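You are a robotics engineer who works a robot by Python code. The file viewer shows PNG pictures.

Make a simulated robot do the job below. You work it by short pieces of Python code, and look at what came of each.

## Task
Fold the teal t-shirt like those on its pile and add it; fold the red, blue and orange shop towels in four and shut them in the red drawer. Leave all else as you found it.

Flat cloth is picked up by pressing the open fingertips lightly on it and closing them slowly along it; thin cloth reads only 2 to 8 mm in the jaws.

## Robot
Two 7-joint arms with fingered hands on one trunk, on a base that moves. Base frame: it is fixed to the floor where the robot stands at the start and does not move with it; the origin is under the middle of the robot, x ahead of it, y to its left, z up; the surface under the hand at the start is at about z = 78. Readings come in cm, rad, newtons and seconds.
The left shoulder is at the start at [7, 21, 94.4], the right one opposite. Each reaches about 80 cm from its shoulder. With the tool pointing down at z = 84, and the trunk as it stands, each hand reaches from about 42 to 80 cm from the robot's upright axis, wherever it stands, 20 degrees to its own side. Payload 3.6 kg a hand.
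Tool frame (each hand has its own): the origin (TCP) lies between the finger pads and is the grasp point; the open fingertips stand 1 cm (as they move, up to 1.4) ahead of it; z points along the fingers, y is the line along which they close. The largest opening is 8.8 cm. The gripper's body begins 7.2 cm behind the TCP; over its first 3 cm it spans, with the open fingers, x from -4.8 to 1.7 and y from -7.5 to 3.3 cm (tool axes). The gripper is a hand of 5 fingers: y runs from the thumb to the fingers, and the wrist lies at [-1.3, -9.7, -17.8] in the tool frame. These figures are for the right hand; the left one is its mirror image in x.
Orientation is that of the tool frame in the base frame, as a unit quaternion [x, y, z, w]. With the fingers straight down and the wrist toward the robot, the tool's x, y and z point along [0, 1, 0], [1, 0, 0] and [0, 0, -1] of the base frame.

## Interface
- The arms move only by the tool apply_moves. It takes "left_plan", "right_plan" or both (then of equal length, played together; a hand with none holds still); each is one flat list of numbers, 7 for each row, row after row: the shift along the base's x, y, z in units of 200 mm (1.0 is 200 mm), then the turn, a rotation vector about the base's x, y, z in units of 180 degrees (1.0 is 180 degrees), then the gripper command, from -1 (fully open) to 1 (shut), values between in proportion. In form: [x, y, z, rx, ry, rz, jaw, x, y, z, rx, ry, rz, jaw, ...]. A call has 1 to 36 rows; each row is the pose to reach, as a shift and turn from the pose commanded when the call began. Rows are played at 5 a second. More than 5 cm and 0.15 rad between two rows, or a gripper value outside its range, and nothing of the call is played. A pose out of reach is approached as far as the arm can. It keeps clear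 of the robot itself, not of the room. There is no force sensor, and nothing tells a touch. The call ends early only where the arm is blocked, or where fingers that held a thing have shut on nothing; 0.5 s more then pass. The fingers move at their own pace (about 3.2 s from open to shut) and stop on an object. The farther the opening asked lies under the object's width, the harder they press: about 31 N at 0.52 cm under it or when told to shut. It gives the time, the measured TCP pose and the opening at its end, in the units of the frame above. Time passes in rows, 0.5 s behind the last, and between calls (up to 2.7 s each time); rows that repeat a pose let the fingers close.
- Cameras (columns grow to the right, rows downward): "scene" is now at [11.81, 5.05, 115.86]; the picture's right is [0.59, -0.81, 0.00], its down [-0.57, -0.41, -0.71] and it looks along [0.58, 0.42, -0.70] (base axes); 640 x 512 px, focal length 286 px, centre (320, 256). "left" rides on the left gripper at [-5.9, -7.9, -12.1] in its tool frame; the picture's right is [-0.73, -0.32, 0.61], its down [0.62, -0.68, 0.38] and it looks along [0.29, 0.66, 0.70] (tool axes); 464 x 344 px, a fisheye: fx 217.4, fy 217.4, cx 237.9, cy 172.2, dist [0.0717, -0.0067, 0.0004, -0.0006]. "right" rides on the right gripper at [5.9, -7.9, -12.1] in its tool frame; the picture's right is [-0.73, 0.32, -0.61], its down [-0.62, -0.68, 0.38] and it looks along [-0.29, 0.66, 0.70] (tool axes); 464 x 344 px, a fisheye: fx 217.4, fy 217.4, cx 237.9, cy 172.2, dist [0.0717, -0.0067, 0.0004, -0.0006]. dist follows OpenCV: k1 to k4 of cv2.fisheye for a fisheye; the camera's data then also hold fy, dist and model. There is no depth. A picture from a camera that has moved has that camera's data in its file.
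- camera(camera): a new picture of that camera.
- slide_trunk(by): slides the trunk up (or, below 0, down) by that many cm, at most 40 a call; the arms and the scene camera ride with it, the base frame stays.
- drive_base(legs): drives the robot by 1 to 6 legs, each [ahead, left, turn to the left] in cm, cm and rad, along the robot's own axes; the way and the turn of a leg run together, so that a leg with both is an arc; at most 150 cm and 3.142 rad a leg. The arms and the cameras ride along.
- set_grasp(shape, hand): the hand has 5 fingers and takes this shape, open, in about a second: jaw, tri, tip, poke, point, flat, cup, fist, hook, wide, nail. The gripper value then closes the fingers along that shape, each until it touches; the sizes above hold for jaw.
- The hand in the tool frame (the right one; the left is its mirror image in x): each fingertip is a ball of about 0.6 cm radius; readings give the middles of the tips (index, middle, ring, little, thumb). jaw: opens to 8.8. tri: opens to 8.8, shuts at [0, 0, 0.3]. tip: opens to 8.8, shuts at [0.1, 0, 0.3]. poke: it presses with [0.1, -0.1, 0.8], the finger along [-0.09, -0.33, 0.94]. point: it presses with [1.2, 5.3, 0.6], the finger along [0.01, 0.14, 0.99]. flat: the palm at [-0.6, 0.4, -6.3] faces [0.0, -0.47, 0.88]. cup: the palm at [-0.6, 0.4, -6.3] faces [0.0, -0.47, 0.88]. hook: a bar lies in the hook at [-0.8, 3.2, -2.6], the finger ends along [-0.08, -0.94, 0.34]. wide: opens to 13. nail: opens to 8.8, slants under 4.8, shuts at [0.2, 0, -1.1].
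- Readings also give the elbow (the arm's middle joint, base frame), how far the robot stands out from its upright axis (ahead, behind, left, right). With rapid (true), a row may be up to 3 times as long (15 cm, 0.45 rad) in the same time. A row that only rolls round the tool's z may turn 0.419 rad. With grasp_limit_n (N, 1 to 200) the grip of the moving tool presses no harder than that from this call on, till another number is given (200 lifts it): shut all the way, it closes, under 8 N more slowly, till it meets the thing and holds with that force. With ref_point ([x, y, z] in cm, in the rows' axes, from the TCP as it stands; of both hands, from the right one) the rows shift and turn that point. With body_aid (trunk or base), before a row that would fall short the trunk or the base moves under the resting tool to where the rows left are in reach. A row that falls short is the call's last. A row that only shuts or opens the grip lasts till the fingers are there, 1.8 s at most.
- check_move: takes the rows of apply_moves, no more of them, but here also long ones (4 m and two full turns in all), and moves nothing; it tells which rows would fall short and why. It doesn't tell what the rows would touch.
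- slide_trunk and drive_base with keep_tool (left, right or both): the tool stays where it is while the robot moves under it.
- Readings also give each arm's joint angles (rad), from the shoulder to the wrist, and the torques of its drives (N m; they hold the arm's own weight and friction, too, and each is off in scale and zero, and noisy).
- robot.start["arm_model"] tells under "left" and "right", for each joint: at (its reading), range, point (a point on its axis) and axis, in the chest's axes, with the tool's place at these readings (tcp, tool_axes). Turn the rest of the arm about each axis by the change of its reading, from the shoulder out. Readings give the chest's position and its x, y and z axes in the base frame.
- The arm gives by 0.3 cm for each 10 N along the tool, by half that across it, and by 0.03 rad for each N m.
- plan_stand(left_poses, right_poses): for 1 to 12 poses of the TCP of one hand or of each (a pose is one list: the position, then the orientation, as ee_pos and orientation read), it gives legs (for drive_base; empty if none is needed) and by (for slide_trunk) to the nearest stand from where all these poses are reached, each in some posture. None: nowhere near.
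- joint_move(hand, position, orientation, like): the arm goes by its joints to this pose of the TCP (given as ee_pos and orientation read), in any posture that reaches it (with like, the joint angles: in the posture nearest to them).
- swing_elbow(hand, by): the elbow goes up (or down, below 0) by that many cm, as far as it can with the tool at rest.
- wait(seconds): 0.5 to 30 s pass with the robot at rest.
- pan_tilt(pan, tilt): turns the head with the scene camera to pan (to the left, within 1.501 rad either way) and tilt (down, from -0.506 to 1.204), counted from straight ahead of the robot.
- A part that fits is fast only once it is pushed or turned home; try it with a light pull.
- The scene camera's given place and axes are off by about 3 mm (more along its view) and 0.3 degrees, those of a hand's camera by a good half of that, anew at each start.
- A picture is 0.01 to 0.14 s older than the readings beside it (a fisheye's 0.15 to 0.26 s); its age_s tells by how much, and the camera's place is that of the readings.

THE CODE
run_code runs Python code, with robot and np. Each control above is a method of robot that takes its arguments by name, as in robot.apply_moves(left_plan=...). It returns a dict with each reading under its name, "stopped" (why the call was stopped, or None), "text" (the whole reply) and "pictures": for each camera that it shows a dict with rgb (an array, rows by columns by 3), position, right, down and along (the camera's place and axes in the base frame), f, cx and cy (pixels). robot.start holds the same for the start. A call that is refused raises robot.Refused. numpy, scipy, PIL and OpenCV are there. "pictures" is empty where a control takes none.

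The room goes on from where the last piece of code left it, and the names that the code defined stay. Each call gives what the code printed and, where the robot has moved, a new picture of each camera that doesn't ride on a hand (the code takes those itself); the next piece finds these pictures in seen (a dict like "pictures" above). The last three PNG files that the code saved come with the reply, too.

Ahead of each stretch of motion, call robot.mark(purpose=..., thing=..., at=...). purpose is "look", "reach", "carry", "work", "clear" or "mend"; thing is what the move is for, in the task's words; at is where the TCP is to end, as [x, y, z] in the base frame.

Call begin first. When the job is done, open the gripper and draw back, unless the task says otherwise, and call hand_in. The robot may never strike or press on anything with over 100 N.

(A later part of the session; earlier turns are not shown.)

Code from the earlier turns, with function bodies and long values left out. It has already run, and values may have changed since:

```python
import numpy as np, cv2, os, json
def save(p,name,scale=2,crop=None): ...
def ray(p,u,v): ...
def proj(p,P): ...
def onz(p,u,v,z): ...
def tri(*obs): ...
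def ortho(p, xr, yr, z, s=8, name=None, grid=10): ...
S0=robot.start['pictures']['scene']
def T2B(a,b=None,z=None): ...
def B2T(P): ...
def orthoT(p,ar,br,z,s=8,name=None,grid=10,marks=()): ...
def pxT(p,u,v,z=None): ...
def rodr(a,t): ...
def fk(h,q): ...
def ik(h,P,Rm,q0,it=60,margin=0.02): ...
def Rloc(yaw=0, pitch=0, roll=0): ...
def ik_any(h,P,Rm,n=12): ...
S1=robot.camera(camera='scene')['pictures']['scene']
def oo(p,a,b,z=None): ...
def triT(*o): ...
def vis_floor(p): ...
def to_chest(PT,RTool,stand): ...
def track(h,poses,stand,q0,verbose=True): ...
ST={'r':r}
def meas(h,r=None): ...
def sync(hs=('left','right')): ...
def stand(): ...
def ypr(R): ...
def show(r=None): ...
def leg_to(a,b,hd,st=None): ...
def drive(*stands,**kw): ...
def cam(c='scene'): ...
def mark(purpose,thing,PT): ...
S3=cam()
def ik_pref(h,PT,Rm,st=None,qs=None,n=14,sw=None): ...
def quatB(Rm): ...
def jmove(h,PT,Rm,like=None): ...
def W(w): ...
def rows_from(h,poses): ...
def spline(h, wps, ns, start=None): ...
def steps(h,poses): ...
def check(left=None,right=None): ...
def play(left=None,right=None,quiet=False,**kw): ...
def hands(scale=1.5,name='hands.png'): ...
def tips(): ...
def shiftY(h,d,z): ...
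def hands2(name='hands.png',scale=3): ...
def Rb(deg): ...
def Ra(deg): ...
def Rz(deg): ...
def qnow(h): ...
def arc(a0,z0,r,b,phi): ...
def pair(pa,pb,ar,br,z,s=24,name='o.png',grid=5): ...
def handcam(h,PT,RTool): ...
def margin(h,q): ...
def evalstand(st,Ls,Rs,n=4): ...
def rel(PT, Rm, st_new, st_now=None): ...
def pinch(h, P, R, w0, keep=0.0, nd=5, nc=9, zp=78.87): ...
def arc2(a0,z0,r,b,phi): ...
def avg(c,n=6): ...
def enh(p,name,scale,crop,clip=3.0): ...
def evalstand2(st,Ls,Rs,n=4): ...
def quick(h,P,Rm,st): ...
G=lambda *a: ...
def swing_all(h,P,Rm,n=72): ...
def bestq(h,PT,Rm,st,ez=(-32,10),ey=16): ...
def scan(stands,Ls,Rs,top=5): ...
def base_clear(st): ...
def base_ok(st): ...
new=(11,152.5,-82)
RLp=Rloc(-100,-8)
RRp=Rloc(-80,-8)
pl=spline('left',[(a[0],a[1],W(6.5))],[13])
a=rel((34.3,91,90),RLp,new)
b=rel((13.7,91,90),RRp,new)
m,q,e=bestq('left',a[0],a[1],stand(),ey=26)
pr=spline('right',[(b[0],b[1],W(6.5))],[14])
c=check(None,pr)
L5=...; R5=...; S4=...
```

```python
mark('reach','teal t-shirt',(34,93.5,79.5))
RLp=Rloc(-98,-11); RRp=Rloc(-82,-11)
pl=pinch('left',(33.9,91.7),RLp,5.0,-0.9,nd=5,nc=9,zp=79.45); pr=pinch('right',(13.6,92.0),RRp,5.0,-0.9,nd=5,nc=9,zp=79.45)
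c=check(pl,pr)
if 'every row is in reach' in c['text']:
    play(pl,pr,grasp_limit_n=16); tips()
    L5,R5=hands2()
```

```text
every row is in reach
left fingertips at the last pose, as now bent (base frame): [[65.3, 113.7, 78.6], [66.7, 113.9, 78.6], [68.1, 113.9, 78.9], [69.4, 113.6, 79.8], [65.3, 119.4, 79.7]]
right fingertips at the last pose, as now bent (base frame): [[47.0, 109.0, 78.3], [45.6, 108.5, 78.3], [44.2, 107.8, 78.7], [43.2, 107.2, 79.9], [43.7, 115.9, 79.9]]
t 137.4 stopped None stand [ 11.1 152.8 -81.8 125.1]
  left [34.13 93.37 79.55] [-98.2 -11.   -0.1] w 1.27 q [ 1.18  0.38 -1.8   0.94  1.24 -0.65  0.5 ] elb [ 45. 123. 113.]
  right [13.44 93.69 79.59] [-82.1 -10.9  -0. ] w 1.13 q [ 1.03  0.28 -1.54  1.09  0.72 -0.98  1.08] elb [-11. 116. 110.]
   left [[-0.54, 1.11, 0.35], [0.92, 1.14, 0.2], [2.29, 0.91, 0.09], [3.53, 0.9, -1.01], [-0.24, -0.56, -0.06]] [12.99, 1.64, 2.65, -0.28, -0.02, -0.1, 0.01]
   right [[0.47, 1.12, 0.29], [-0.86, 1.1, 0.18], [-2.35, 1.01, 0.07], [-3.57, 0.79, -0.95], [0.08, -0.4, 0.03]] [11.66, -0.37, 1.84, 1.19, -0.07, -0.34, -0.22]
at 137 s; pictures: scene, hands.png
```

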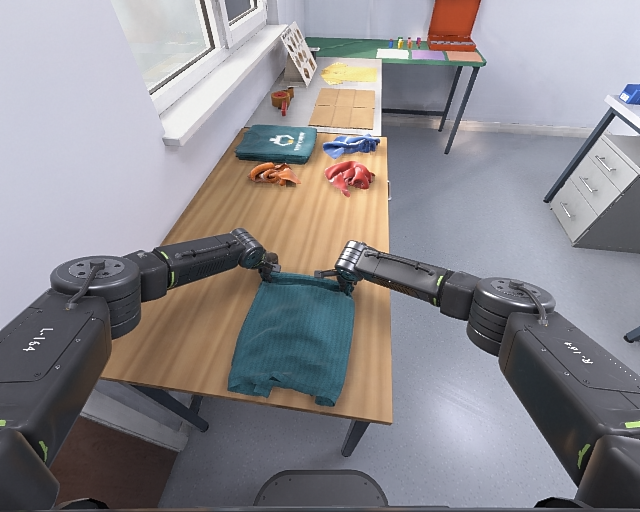

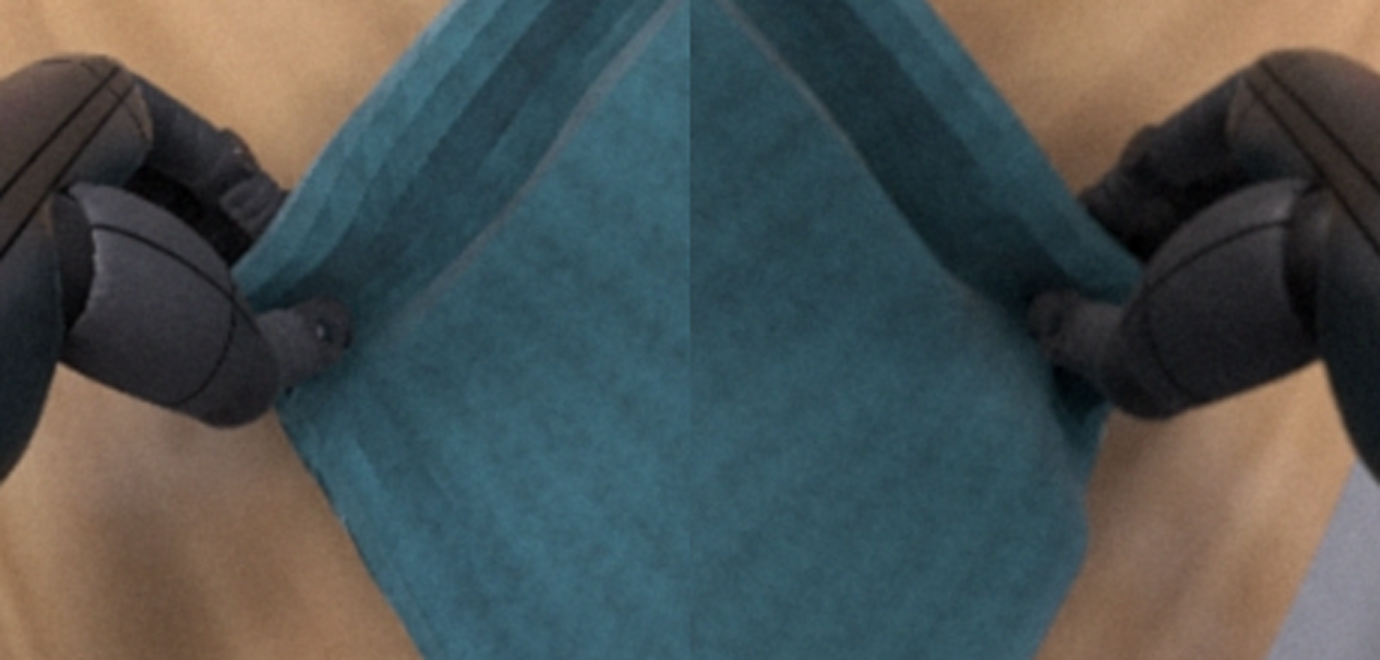

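```python
mark('carry','teal t-shirt',(34.1,98,121))
def both(wl,wr,ns): return spline('left',wl,ns),spline('right',wr,ns)
path=[(94.5,86,0),(97,100,22),(98,113,45),(98,122,56)]
pl,pr=both([((34.15,b,z),Ra(-p)@Rloc(-98,0),None) for b,z,p in path],[((13.4,b+0.2,z),Ra(-p)@Rloc(-82,0),None) for b,z,p in path],[4,6,6,5])
c=check(pl,pr)
if 'every row is in reach' in c['text']:
    play(pl,pr); tips()
    L5,R5=hands()
```

```text
every row is in reach
left fingertips at the last pose, as now bent (base frame): [[64.1, 120.0, 122.7], [65.5, 120.3, 122.9], [66.8, 120.7, 122.9], [67.9, 121.8, 123.7], [64.4, 121.3, 121.5]]
right fingertips at the last pose, as now bent (base frame): [[45.0, 115.9, 122.8], [43.6, 115.6, 122.9], [42.2, 115.4, 123.0], [40.8, 115.9, 123.6], [44.2, 116.8, 121.7]]
t 143.8 stopped None stand [ 11.1 152.8 -81.8 125. ]
  left [ 34.21  98.01 121.98] [-103.9   55.2   11.6] w 0.94 q [ 1.39  1.05 -1.4   2.26 -0.07 -0.96  1.4 ] elb [ 60. 135. 122.]
  right [ 13.45  98.18 121.93] [-75.8  55.2 -11.5] w 1.1 q [ 0.61  0.08 -0.66  2.24 -0.58 -1.39  0.46] elb [ -7. 124. 101.]
   left [[-0.51, 1.03, 0.26], [0.86, 1.03, 0.21], [2.37, 0.68, 0.07], [3.57, 0.67, -0.99], [-0.24, -0.56, -0.06]] [10.3, 1.72, 5.88, 0.07, -0.73, -0.11, 0.08]
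   right [[0.47, 1.12, 0.29], [-0.97, 1.15, 0.32], [-2.34, 0.84, 0.04], [-3.57, 0.79, -0.95], [0.21, -0.32, -0.09]] [10.62, -1.59, 1.21, 3.22, -0.64, 0.55, -0.19]
at 144 s; pictures: scene, hands.png
```

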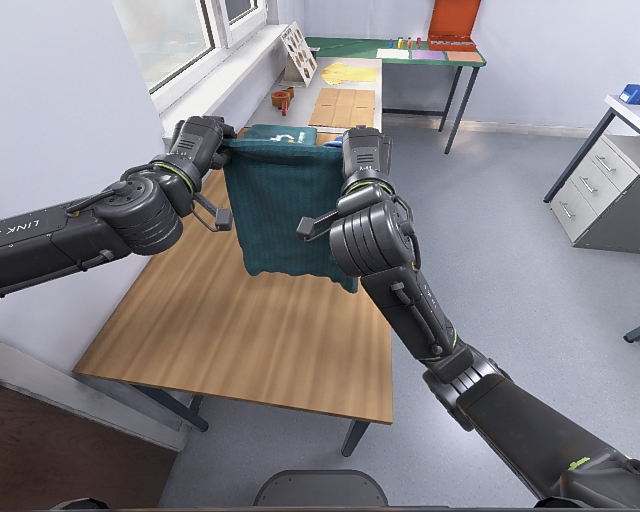

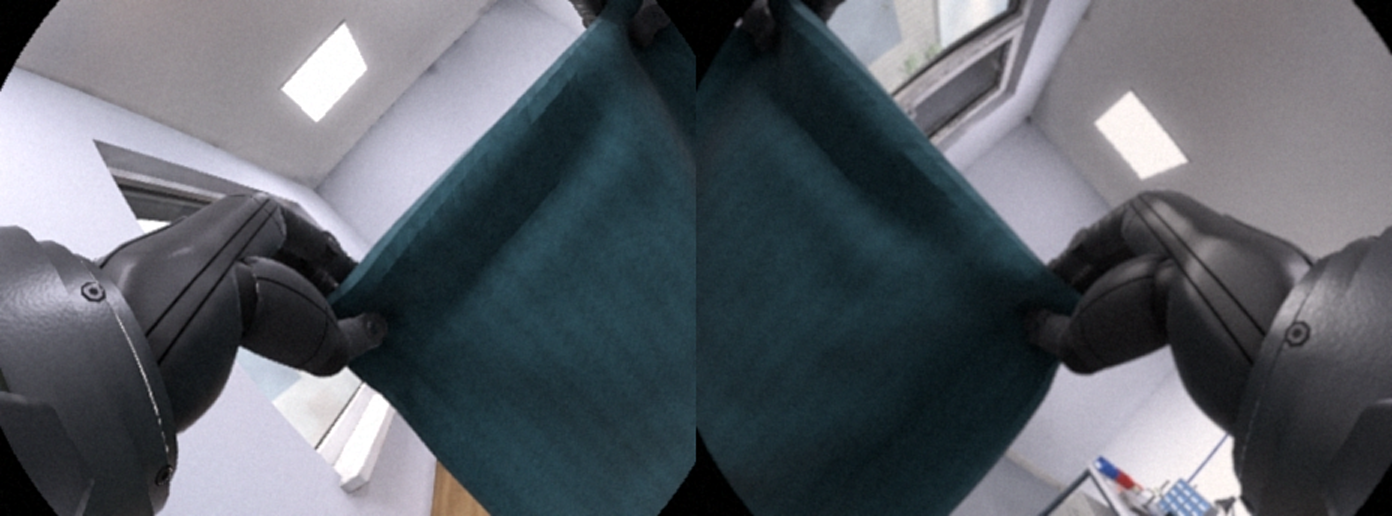

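```python
RLl=Rloc(-8,0); RRl=Rloc(8,0)
scan(G((-17,-15,-13,-11),(30,32,34,36),(0,-4,-8,-12),(125,)),[((66,27,122),Rb(-58)@RLl),((66,27,113),Rb(-55)@RLl),((50,27,104),Rb(-50)@RLl),((37,27,84),Rb(-40)@RLl)],[((66,6.3,122),Rb(-58)@RRl),((66,6.3,113),Rb(-55)@RRl),((50,6.3,104),Rb(-50)@RRl),((37,6.3,84),Rb(-40)@RRl)],6)
s=stand()
path=[(-22,151,-55),(-33,122,-25),(-27,55,-6),(-14,33,-6)]
def arcpts(p0,p1,n=8):
    l=leg_to(*p1,st=(*p0,0)); out=[]
    for t in np.linspace(0,1,n+1)[1:]:
        th=l[2]*t; d=np.array(l[:2])*t
        if abs(th)>1e-5: d=np.array([[np.sin(th),-(1-np.cos(th))],[1-np.cos(th),np.sin(th)]])@d/th
        d=Rz(p0[2])[:2,:2]@d; out.append((p0[0]+d[0],p0[1]+d[1],p0[2]+np.degrees(th)))
    return out
def pathclear(path):
    pts=[stand()[:3]]+list(path)
    for p0,p1 in zip(pts,pts[1:]): print(p1,[round(float(base_clear(p)),1) for p in arcpts(p0,p1)])
pathclear(path)
```

```text
(0.46, (-13, 32, -4, 125), [0.8, 0.73, 0.73, 0.77, 0.53, 0.49, 0.46, 0.52])
   (0.46, (-11, 34, -12, 125), [0.7, 0.62, 0.78, 0.81, 0.53, 0.56, 0.46, 0.5])
   (0.45, (-11, 32, -4, 125), [0.94, 0.88, 0.64, 0.71, 0.53, 0.54, 0.45, 0.5])
   (0.45, (-11, 34, -8, 125), [0.82, 0.75, 0.72, 0.77, 0.52, 0.55, 0.45, 0.49])
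   (0.44, (-13, 34, -8, 125), [0.66, 0.57, 0.81, 0.82, 0.55, 0.55, 0.44, 0.49])
   (0.43, (-13, 36, -8, 125), [0.63, 0.54, 0.83, 0.85, 0.52, 0.49, 0.43, 0.44])
(-22, 151, -55) [6.9, 7.7, 8.7, 9.8, 10.9, 12.2, 13.6, 15.2]
(-33, 122, -25) [14.2, 13.2, 12.4, 11.6, 11.0, 10.4, 10.0, 9.7]
(-27, 55, -6) [8.4, 9.7, 13.7, 19.1, 25.2, 31.7, 37.8, 29.7]
(-14, 33, -6) [26.5, 23.4, 20.2, 17.0, 13.9, 10.7, 7.6, 4.5]
at 144 s; pictures: none, as the robot has not moved
```

```python
mark('carry','teal t-shirt',(66,27,115))
drive(*path); tips()
L5,R5=hands()
S4=cam()
```

```text
t 153.2 stopped None stand [-13.2  33.2  -5.  125. ]
  left [ 45.69  43.02 121.92] [-27.4  55.1  11.8] w 0.94 q [ 1.39  1.06 -1.4   2.26 -0.07 -0.96  1.4 ] elb [ 15.  77. 122.]
  right [ 40.66  22.79 121.92] [  0.4  55.2 -11.3] w 1.09 q [ 0.61  0.08 -0.66  2.24 -0.58 -1.39  0.46] elb [ 11.  10. 101.]
   left [[-0.51, 1.03, 0.26], [0.86, 1.03, 0.21], [2.37, 0.68, 0.07], [3.57, 0.67, -0.99], [-0.24, -0.56, -0.06]] [10.17, 2.27, 6.02, 0.26, -0.71, -0.21, 0.1]
   right [[0.47, 1.12, 0.29], [-0.92, 1.08, 0.13], [-2.31, 0.9, 0.09], [-3.57, 0.79, -0.95], [0.3, -0.26, 0.05]] [10.29, -2.5, 0.91, 3.45, -0.75, 0.43, -0.18]
at 155 s; pictures: scene, hands.png
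```

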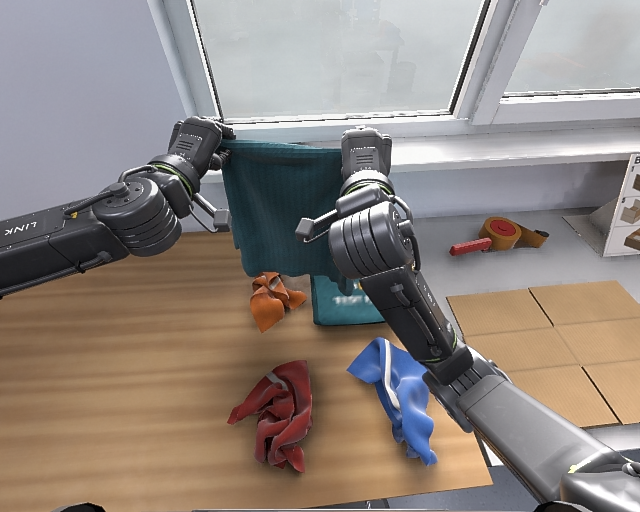

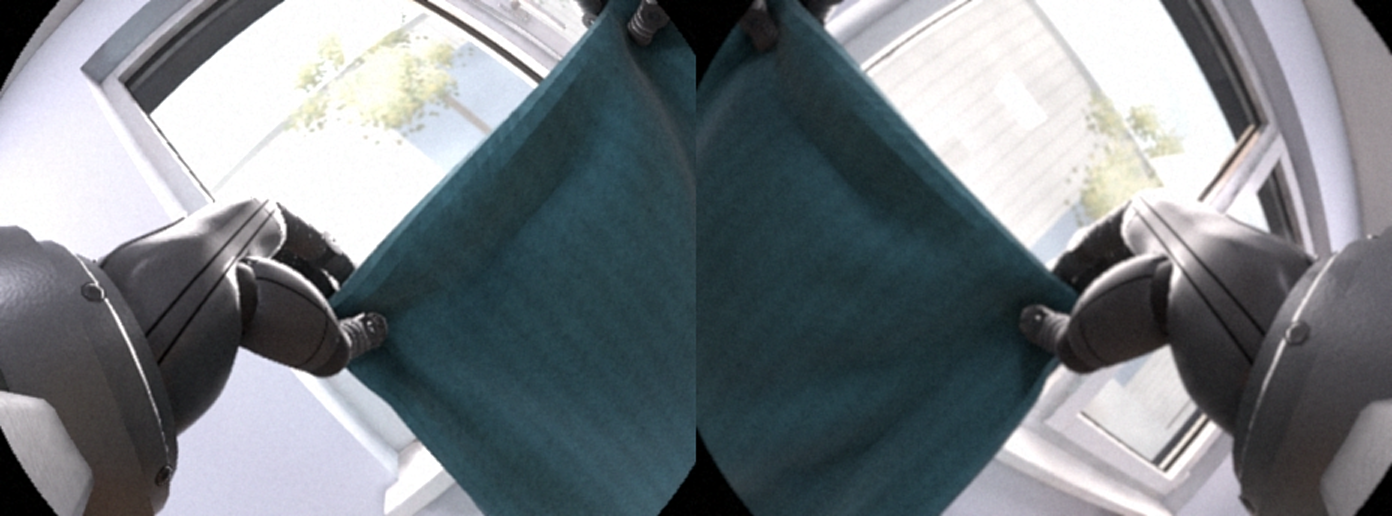

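```python
print('sill corner top',triT((S0,279,25),(S1,286,99),(S3,383,96)))
print('sill corner bottom',triT((S0,280,35),(S1,286,107),(S3,384,109)))
for u,v in((420,165),(420,171),(600,165),(600,170)):
    print([pxT(S4,u,v,z).tolist() for z in (100,103)])
for z in (89,91,93): print('hem corner',pxT(S4,248,275,z))
print('pile near left',pxT(S4,314,322,79),pxT(S4,313,316,81))
save(S4,'a.png',4,(200,110,460,350))
```

```text
sill corner top (array([ 71.2,  61.5, 103.2]), [1.1, 0.7, 1.6])
sill corner bottom (array([ 69.6,  60.7, 100.4]), [0.2, 0.3, 0.3])
[[72.5, -4.0, 100.0], [67.7, -1.7, 103.0]]
[[69.4, -3.0, 100.0], [64.8, -0.7, 103.0]]
[[67.7, -56.9, 100.0], [63.2, -51.1, 103.0]]
[[65.2, -55.0, 100.0], [60.9, -49.3, 103.0]]
hem corner [44.7 46.1 89. ]
hem corner [43.1 45.6 91. ]
hem corner [41.5 45.1 93. ]
pile near left [35.6 30.5 79. ] [36.3 30.7 81. ]
at 155 s; pictures: a.png
```

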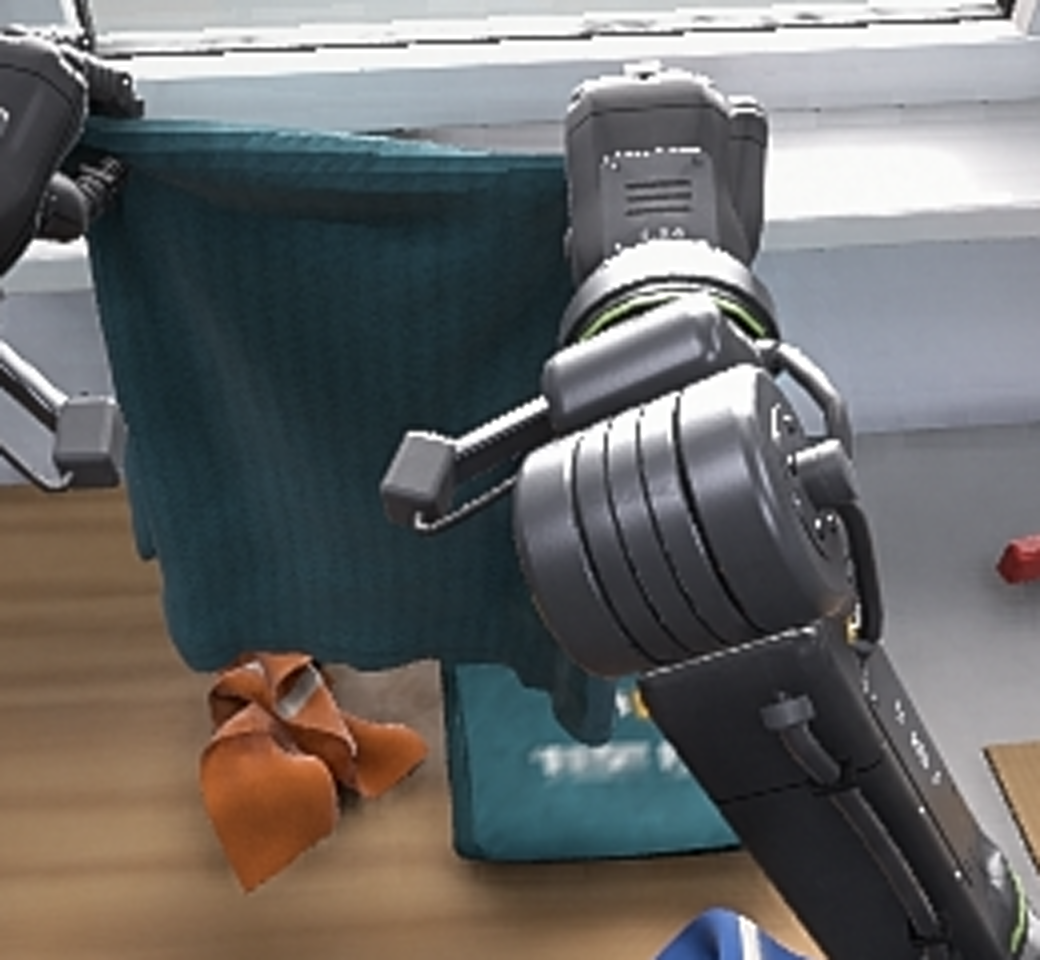

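```python
BL,BR=27.25,6.45
pl,pr=both([((50,33,121),Rb(-56)@Rz(-5)@RLl,None),((54.5,BL,115.5),Rb(-52)@RLl,None)],[((48,12.4,121),Rb(-56)@Rz(-5)@RRl,None),((54.5,BR,115.5),Rb(-52)@RRl,None)],[6,6])
c=check(pl,pr)
if 'every row is in reach' in c['text']:
    play(pl,pr); tips()
    seq=[cam() for _ in range(3)]
    L5,R5=hands()
    S4=cam(); save(S4,'a.png',4,(250,130,510,360))
```

```text
every row is in reach
left fingertips at the last pose, as now bent (base frame): [[100.8, 56.1, 116.1], [100.5, 57.5, 116.3], [100.0, 58.8, 116.3], [99.0, 59.9, 117.1], [99.5, 56.4, 115.0]]
right fingertips at the last pose, as now bent (base frame): [[105.1, 37.1, 116.3], [105.4, 35.8, 116.4], [105.6, 34.3, 116.4], [105.1, 32.9, 117.2], [104.1, 36.5, 115.3]]
t 159.2 stopped None stand [-13.2  33.2  -4.9 124.9]
  left [ 54.46  27.37 115.51] [-12.8  51.3   9.9] w 0.94 q [ 1.35  0.33 -1.47  1.62 -0.18 -1.28  1.42] elb [ 26.  58. 119.]
  right [ 54.5    6.56 115.59] [12.5 51.2 -9.7] w 1.08 q [ 0.68  0.52 -0.39  1.72  0.24 -0.65  0.35] elb [ 10.  -4. 106.]
   left [[-0.51, 1.03, 0.26], [0.86, 1.03, 0.21], [2.37, 0.68, 0.07], [3.57, 0.67, -0.99], [-0.24, -0.56, -0.06]] [14.69, 0.88, 5.89, 0.76, -0.83, -0.12, 0.06]
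   right [[0.47, 1.12, 0.29], [-0.92, 1.08, 0.13], [-2.31, 0.9, 0.09], [-3.57, 0.79, -0.95], [0.45, -0.29, 0.02]] [12.89, 2.8, 3.17, 3.7, -0.48, 0.54, -0.13]
at 161 s; pictures: scene, hands.png, a.png
```

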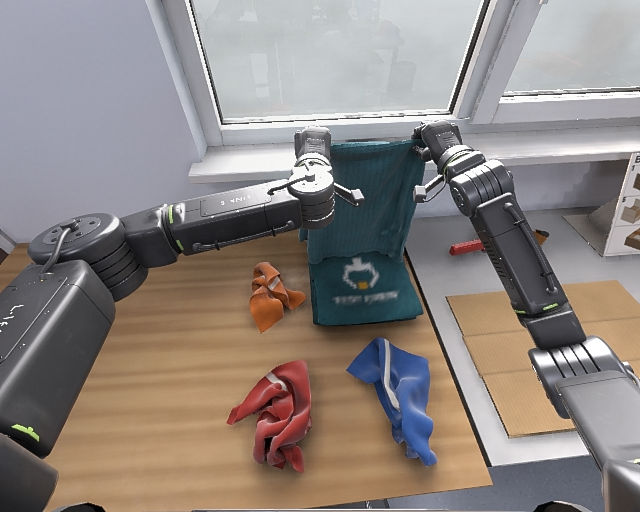

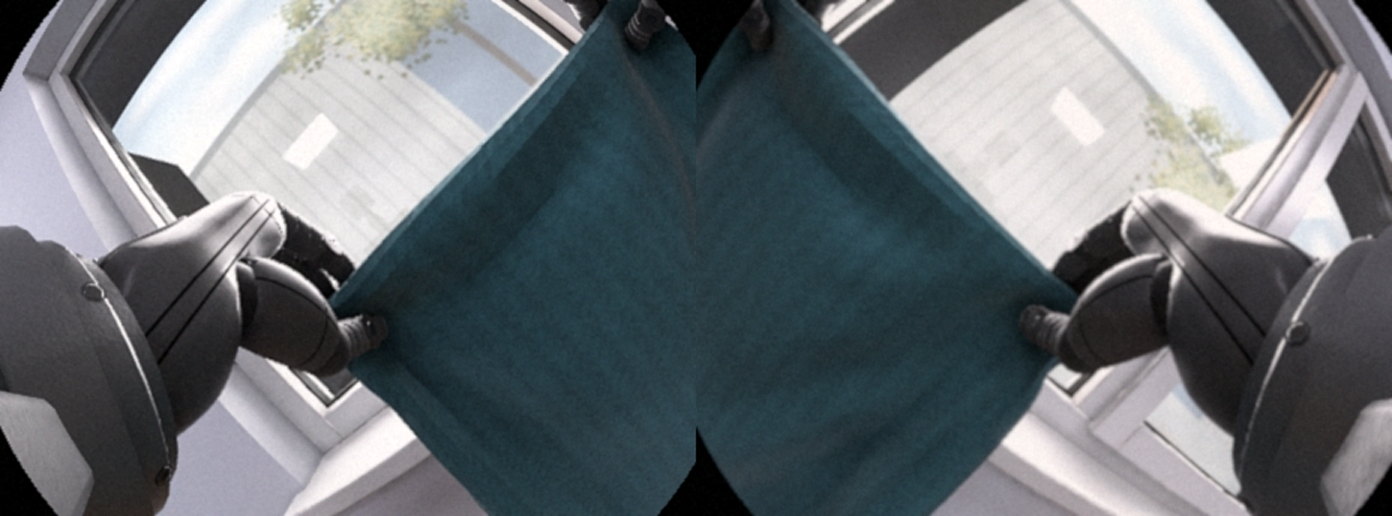

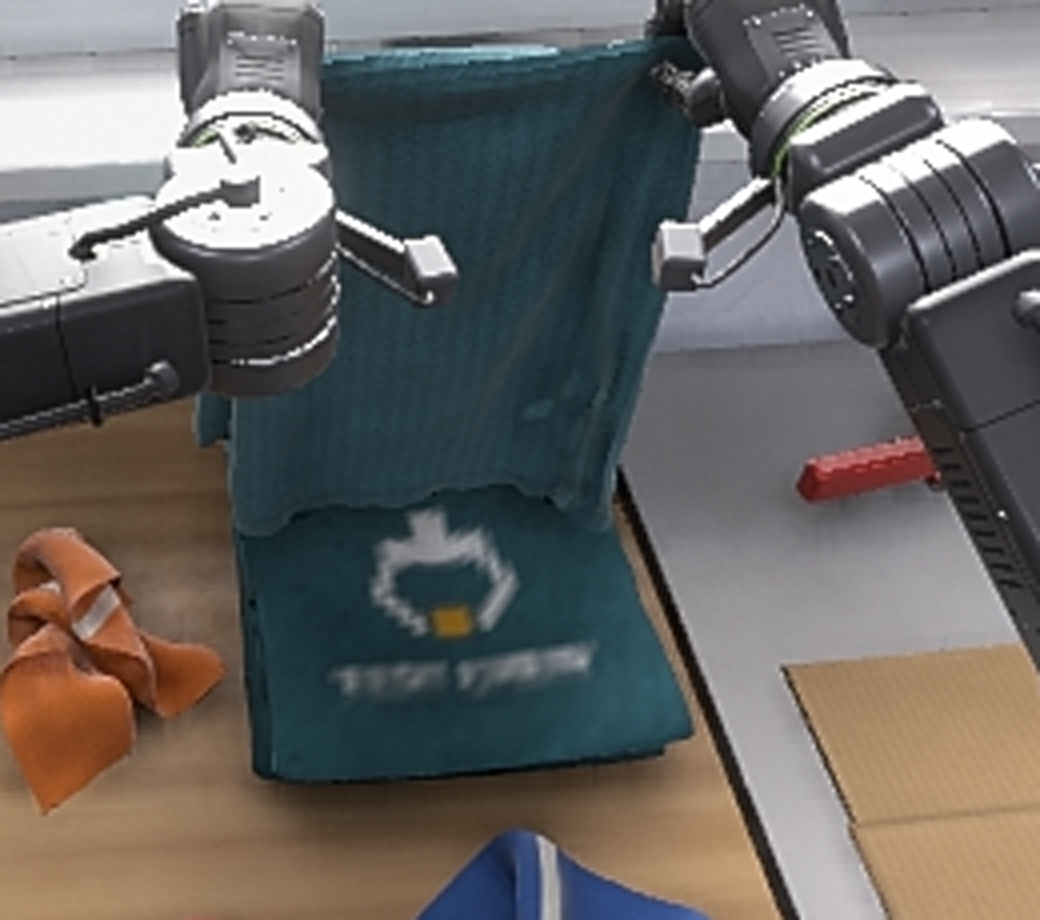

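```python
for z in (83,84.5,86): print(z,pxT(S4,312.5,263.3,z),pxT(S4,400,262.5,z),pxT(S4,301,241,z+4))
for z in (80,81): print('pile',pxT(S4,318,322.5,z),pxT(S4,423,314,z))
print('yellow',triT(oo(S0,53,18.3),oo(S1,49.5,17.5),(S4,362.8,285.3)))
prof=[(59.4,115.0,52),(64.3,114.6,52),(64.3,112.2,52),(62.8,108.5,51),(60.8,105.3,50),(58.6,102.3,49),(56.3,99.5,48),(54,97,47)]
pl=[(np.array([a,BL,z]),Rb(-p)@RLl,1.0) for a,z,p in prof]; pr=[(np.array([a,BR,z]),Rb(-p)@RRl,1.0) for a,z,p in prof]
print(steps('left',pl),steps('right',pr)); c=check(pl,pr)
```

```text
83 [51.9 29.4 83. ] [49.9  4.6 83. ] [57.1 32.2 87. ]
84.5 [50.7 29.5 84.5] [48.7  5.2 84.5] [55.7 32.2 88.5]
86 [49.4 29.5 86. ] [47.5  5.9 86. ] [54.2 32.2 90. ]
pile [34.8 29.4 80. ] [34.7  2.1 80. ]
pile [34.3 29.4 81. ] [34.2  2.5 81. ]
yellow (array([44.1, 16.3, 81.5]), [0.2, 0.1, 0.1])
(np.float64(4.9254441424099), 0.017453292519943483) (np.float64(4.9254441424099), 0.017453292519943483)
every row is in reach
left fingertips at the last pose, as now bent (base frame): [[100.4, 56.0, 97.6], [100.0, 57.4, 97.7], [99.6, 58.7, 97.7], [98.6, 59.9, 98.6], [98.9, 56.2, 96.6]]
right fingertips at the last pose, as now bent (base frame): [[104.7, 37.0, 97.7], [105.0, 35.7, 97.8], [105.2, 34.3, 97.8], [104.8, 32.8, 98.7], [103.6, 36.5, 96.8]]
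at 161 s; pictures: scene
```

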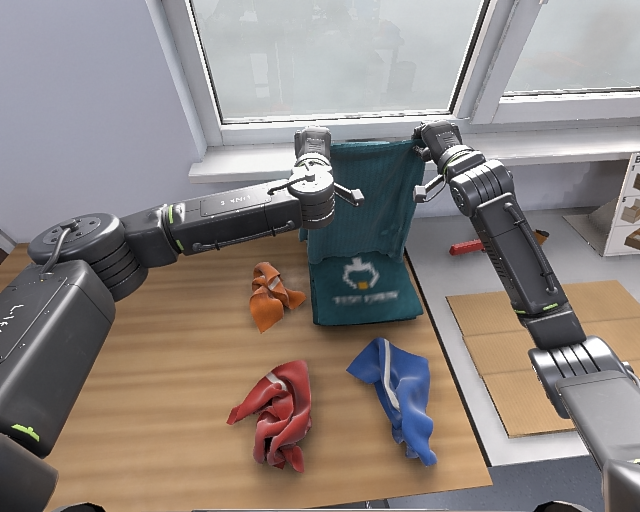

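```python
prof=[(59.4,115.0,52),(64.3,114.6,52),(64.6,112.0,52),(62.5,109.6,51),(59.5,107.2,50),(56.5,104.4,49),(53.5,101.5,48),(50.5,98.5,47)]
pl=[(np.array([a,BL-0.3,z]),Rb(-p)@RLl,1.0) for a,z,p in prof]; pr=[(np.array([a,BR-0.3,z]),Rb(-p)@RRl,1.0) for a,z,p in prof]
play(pl,pr); tips()
L5,R5=hands()
S4=cam(); save(S4,'a.png',4,(250,150,510,380))
```

```text
t 163.1 stopped None stand [-13.2  33.2  -4.9 125. ]
  left [50.49 27.08 98.49] [-12.   46.7   8.7] w 0.9 q [ 1.07  0.29 -1.6   1.52 -0.43 -1.27  1.63] elb [ 23.  57. 110.]
  right [50.49  6.29 98.55] [11.8 46.6 -8.9] w 1.08 q [ 0.33  0.44 -0.32  1.65  0.1  -0.38  0.31] elb [ 2. -2. 99.]
   left [[-0.51, 1.03, 0.26], [0.86, 1.03, 0.21], [2.37, 0.68, 0.07], [3.57, 0.67, -0.99], [-0.28, -0.6, 0.1]] [13.72, -0.01, 5.2, 2.01, -0.61, -0.36, 0.02]
   right [[0.47, 1.12, 0.29], [-0.92, 1.08, 0.13], [-2.31, 0.9, 0.09], [-3.57, 0.79, -0.95], [0.45, -0.29, 0.02]] [9.72, 3.82, 2.28, 5.38, -0.22, 0.43, -0.12]
at 163 s; pictures: scene, hands.png, a.png
```

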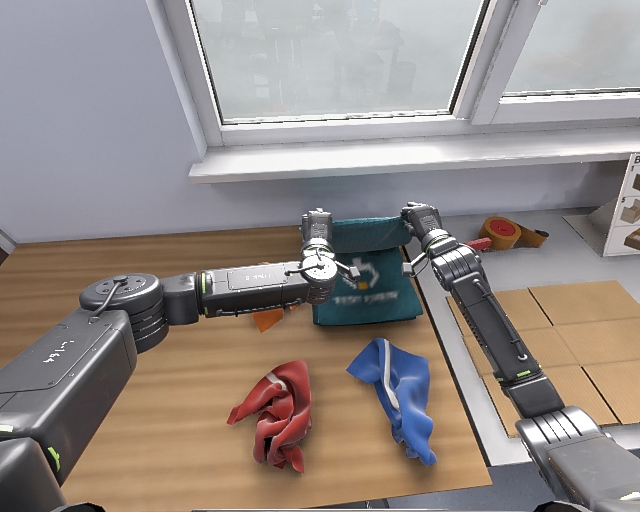

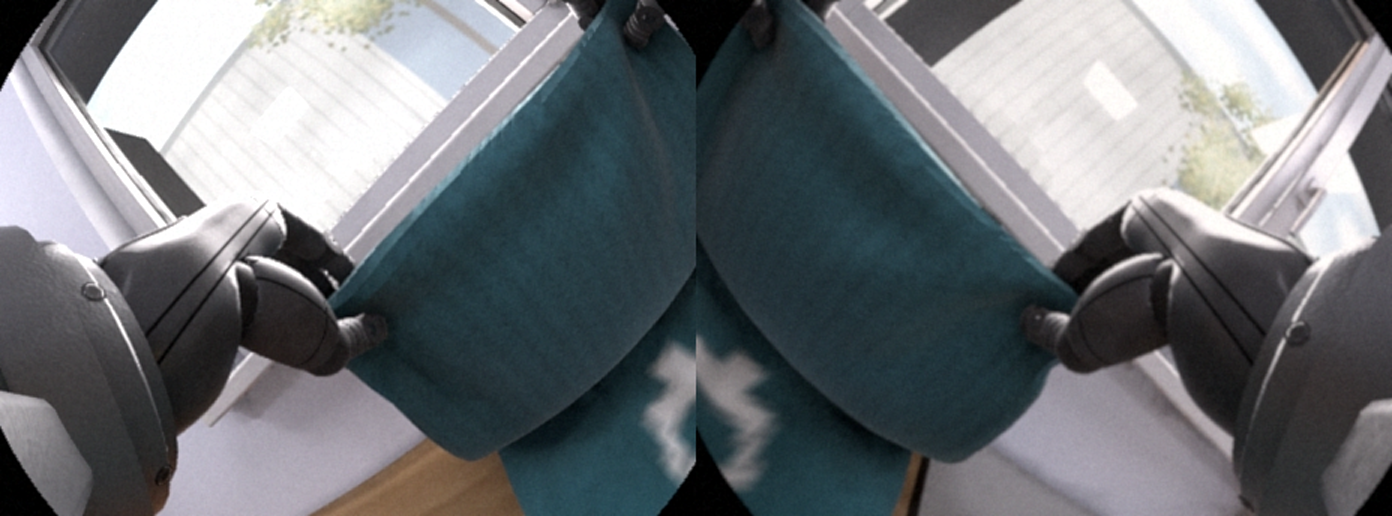

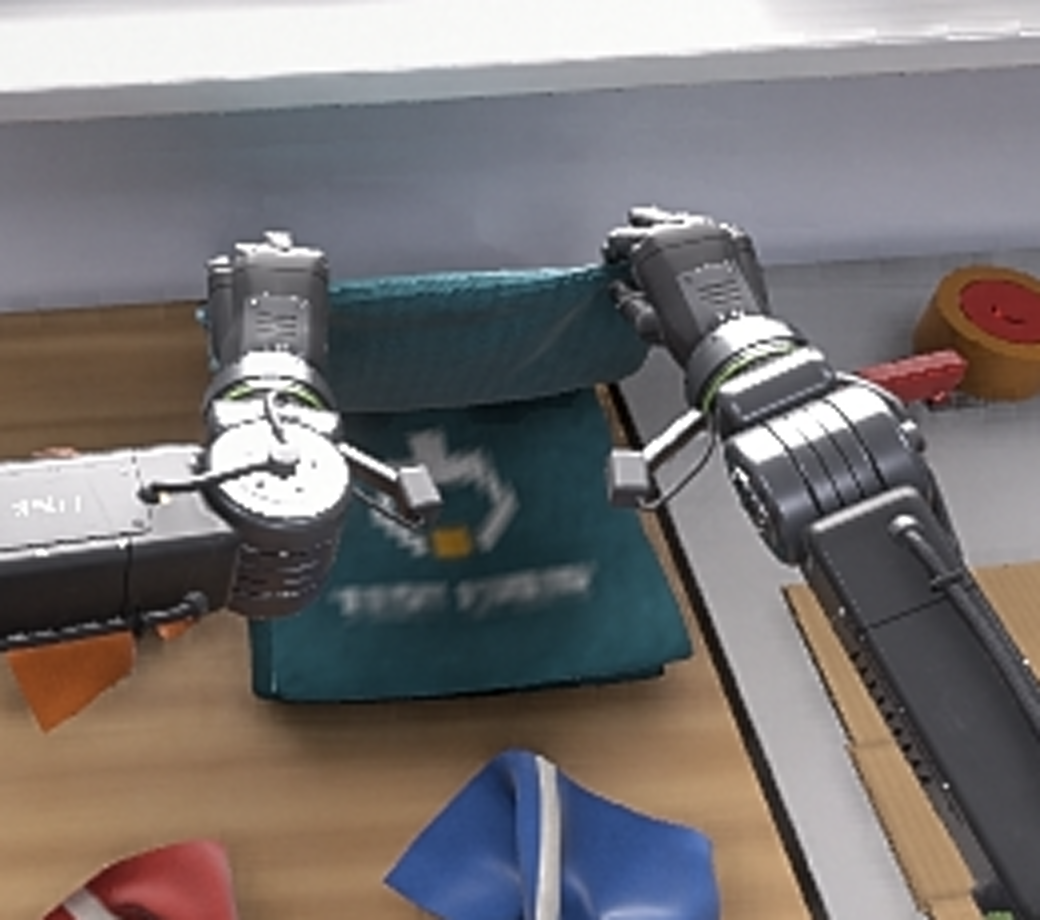

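```python
prof=[(45.5,93.5,44),(41.5,88.5,41),(39.3,84.6,38)]
pl,pr=both([((a,BL-0.5,z),Rb(-p)@RLl,None) for a,z,p in prof],[((a,BR-0.5,z),Rb(-p)@RRl,None) for a,z,p in prof],[3,3,3])
c=check(pl,pr)
if 'every row is in reach' in c['text']:
    play(pl,pr); tips()
    L5,R5=hands()
    S4=cam(); save(S4,'a.png',4,(250,170,510,400)); orthoT(S4,(25,80),(-5,45),83,16,'o.png',grid=5)
```

```text
every row is in reach
left fingertips at the last pose, as now bent (base frame): [[86.2, 52.3, 85.0], [85.9, 53.7, 85.2], [85.4, 55.0, 85.2], [84.6, 56.2, 86.1], [84.7, 52.5, 84.2]]
right fingertips at the last pose, as now bent (base frame): [[90.5, 33.3, 85.1], [90.9, 32.0, 85.3], [91.0, 30.5, 85.3], [90.8, 29.2, 86.3], [89.3, 32.7, 84.5]]
t 165.5 stopped None stand [-13.2  33.2  -4.9 125. ]
  left [39.19 26.91 84.67] [-9.8 37.7  5.9] w 0.89 q [ 0.52  0.24 -1.34  1.53 -0.77 -1.21  1.52] elb [12. 57. 99.]
  right [39.25  6.08 84.7 ] [10.1 37.7 -6.2] w 1.09 q [-0.06  0.43 -0.24  1.7   0.01 -0.24  0.32] elb [-8. -1. 97.]
   left [[-0.51, 1.03, 0.26], [0.9, 0.89, 0.24], [2.37, 0.68, 0.07], [3.57, 0.67, -0.99], [-0.28, -0.6, 0.1]] [8.63, -1.95, 2.86, 3.74, -0.51, -0.18, 0.07]
   right [[0.36, 1.27, 0.29], [-0.92, 1.08, 0.13], [-2.31, 0.9, 0.09], [-3.57, 0.79, -0.95], [0.31, -0.42, 0.07]] [5.18, 3.42, 1.43, 4.88, -0.14, 0.35, -0.15]
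at 166 s; pictures: scene, hands.png, a.png, o.png
```

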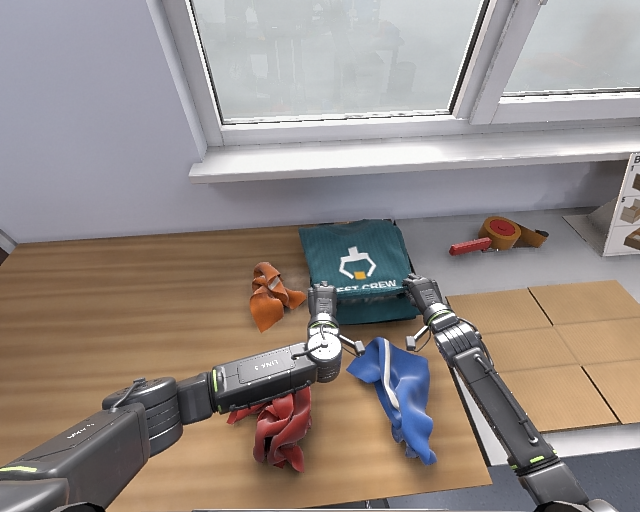

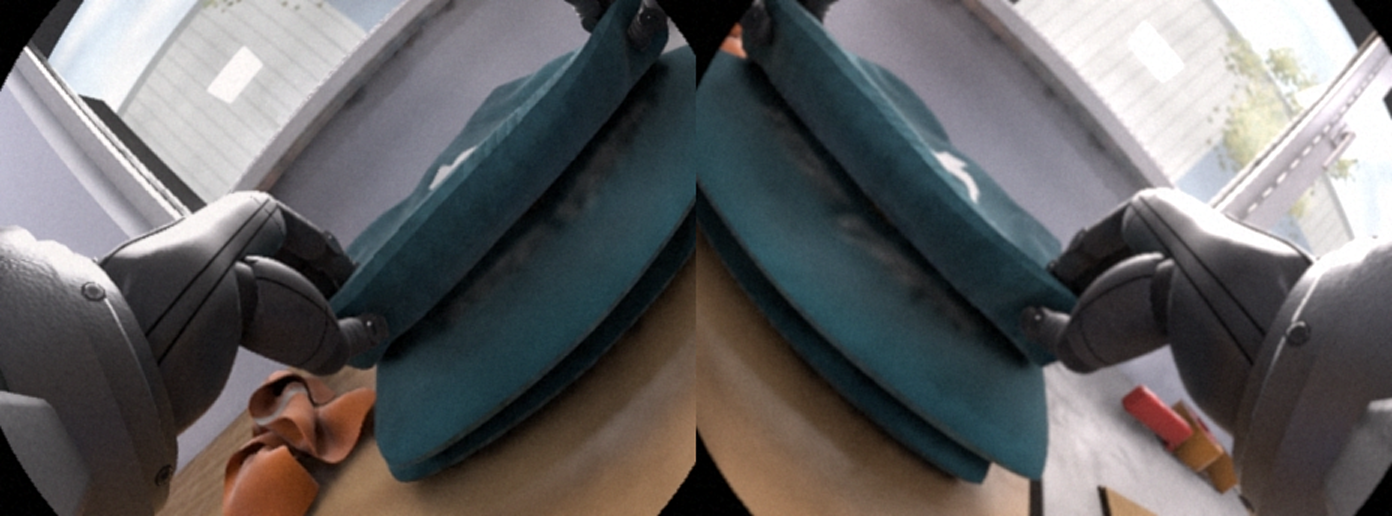

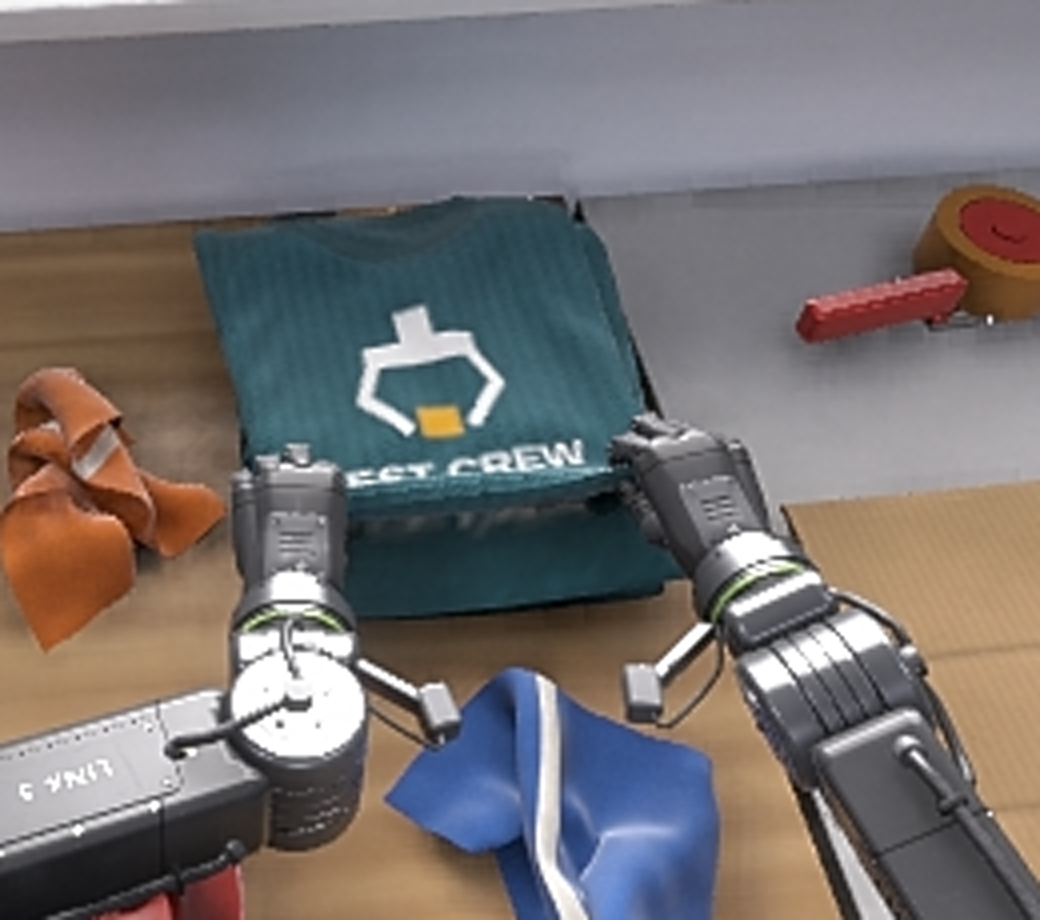

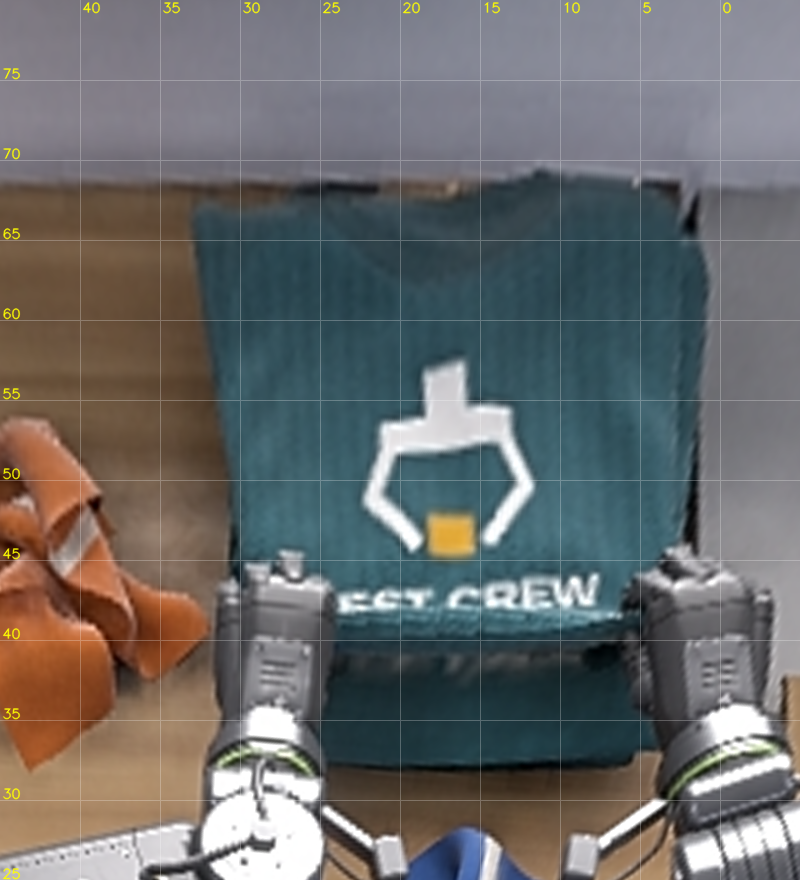

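```python
mark('clear','teal t-shirt',(28,27,92))
prof=[(38.0,83.8,41,1.0),(37.7,83.9,41,W(3.2)),(33.0,84.2,38,W(3.6)),(29.5,87,30,W(4.5)),(27,96,15,W(5.5))]
pl,pr=both([((a,BL-0.5+(3 if z>90 else 0),z),Rb(-p)@RLl,j) for a,z,p,j in prof],[((a,BR-0.5-(3 if z>90 else 0),z),Rb(-p)@RRl,j) for a,z,p,j in prof],[3,5,4,3,4])
c=check(pl,pr)
if 'every row is in reach' in c['text']:
    play(pl,pr)
    L5,R5=hands()
    S4=cam(); save(S4,'a.png',4,(250,170,510,400)); orthoT(S4,(25,80),(-5,45),83,16,'o.png',grid=5)
```

```text
every row is in reach
left fingertips at the last pose, as now bent (base frame): [[73.6, 52.5, 96.0], [73.3, 53.9, 96.1], [72.9, 55.3, 96.2], [72.5, 56.5, 97.3], [71.9, 52.7, 95.8]]
right fingertips at the last pose, as now bent (base frame): [[79.3, 27.6, 96.1], [79.7, 26.4, 96.2], [79.9, 24.9, 96.3], [80.0, 23.7, 97.4], [77.8, 27.0, 96.0]]
t 171.1 stopped None stand [-13.2  33.2  -4.9 125. ]
  left [27.01 29.81 95.86] [-8.3 15.3  1.9] w 5.54 q [-0.12 -0.13 -0.7   2.26 -0.64 -1.41  0.37] elb [-6. 48. 95.]
  right [26.92  3.11 96.08] [ 8.2 15.  -2.1] w 5.42 q [-0.29  0.89  0.    2.38  0.48 -0.99  0.44] elb [-13. -12. 106.]
at 171 s; pictures: scene, hands.png, a.png, o.png
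```

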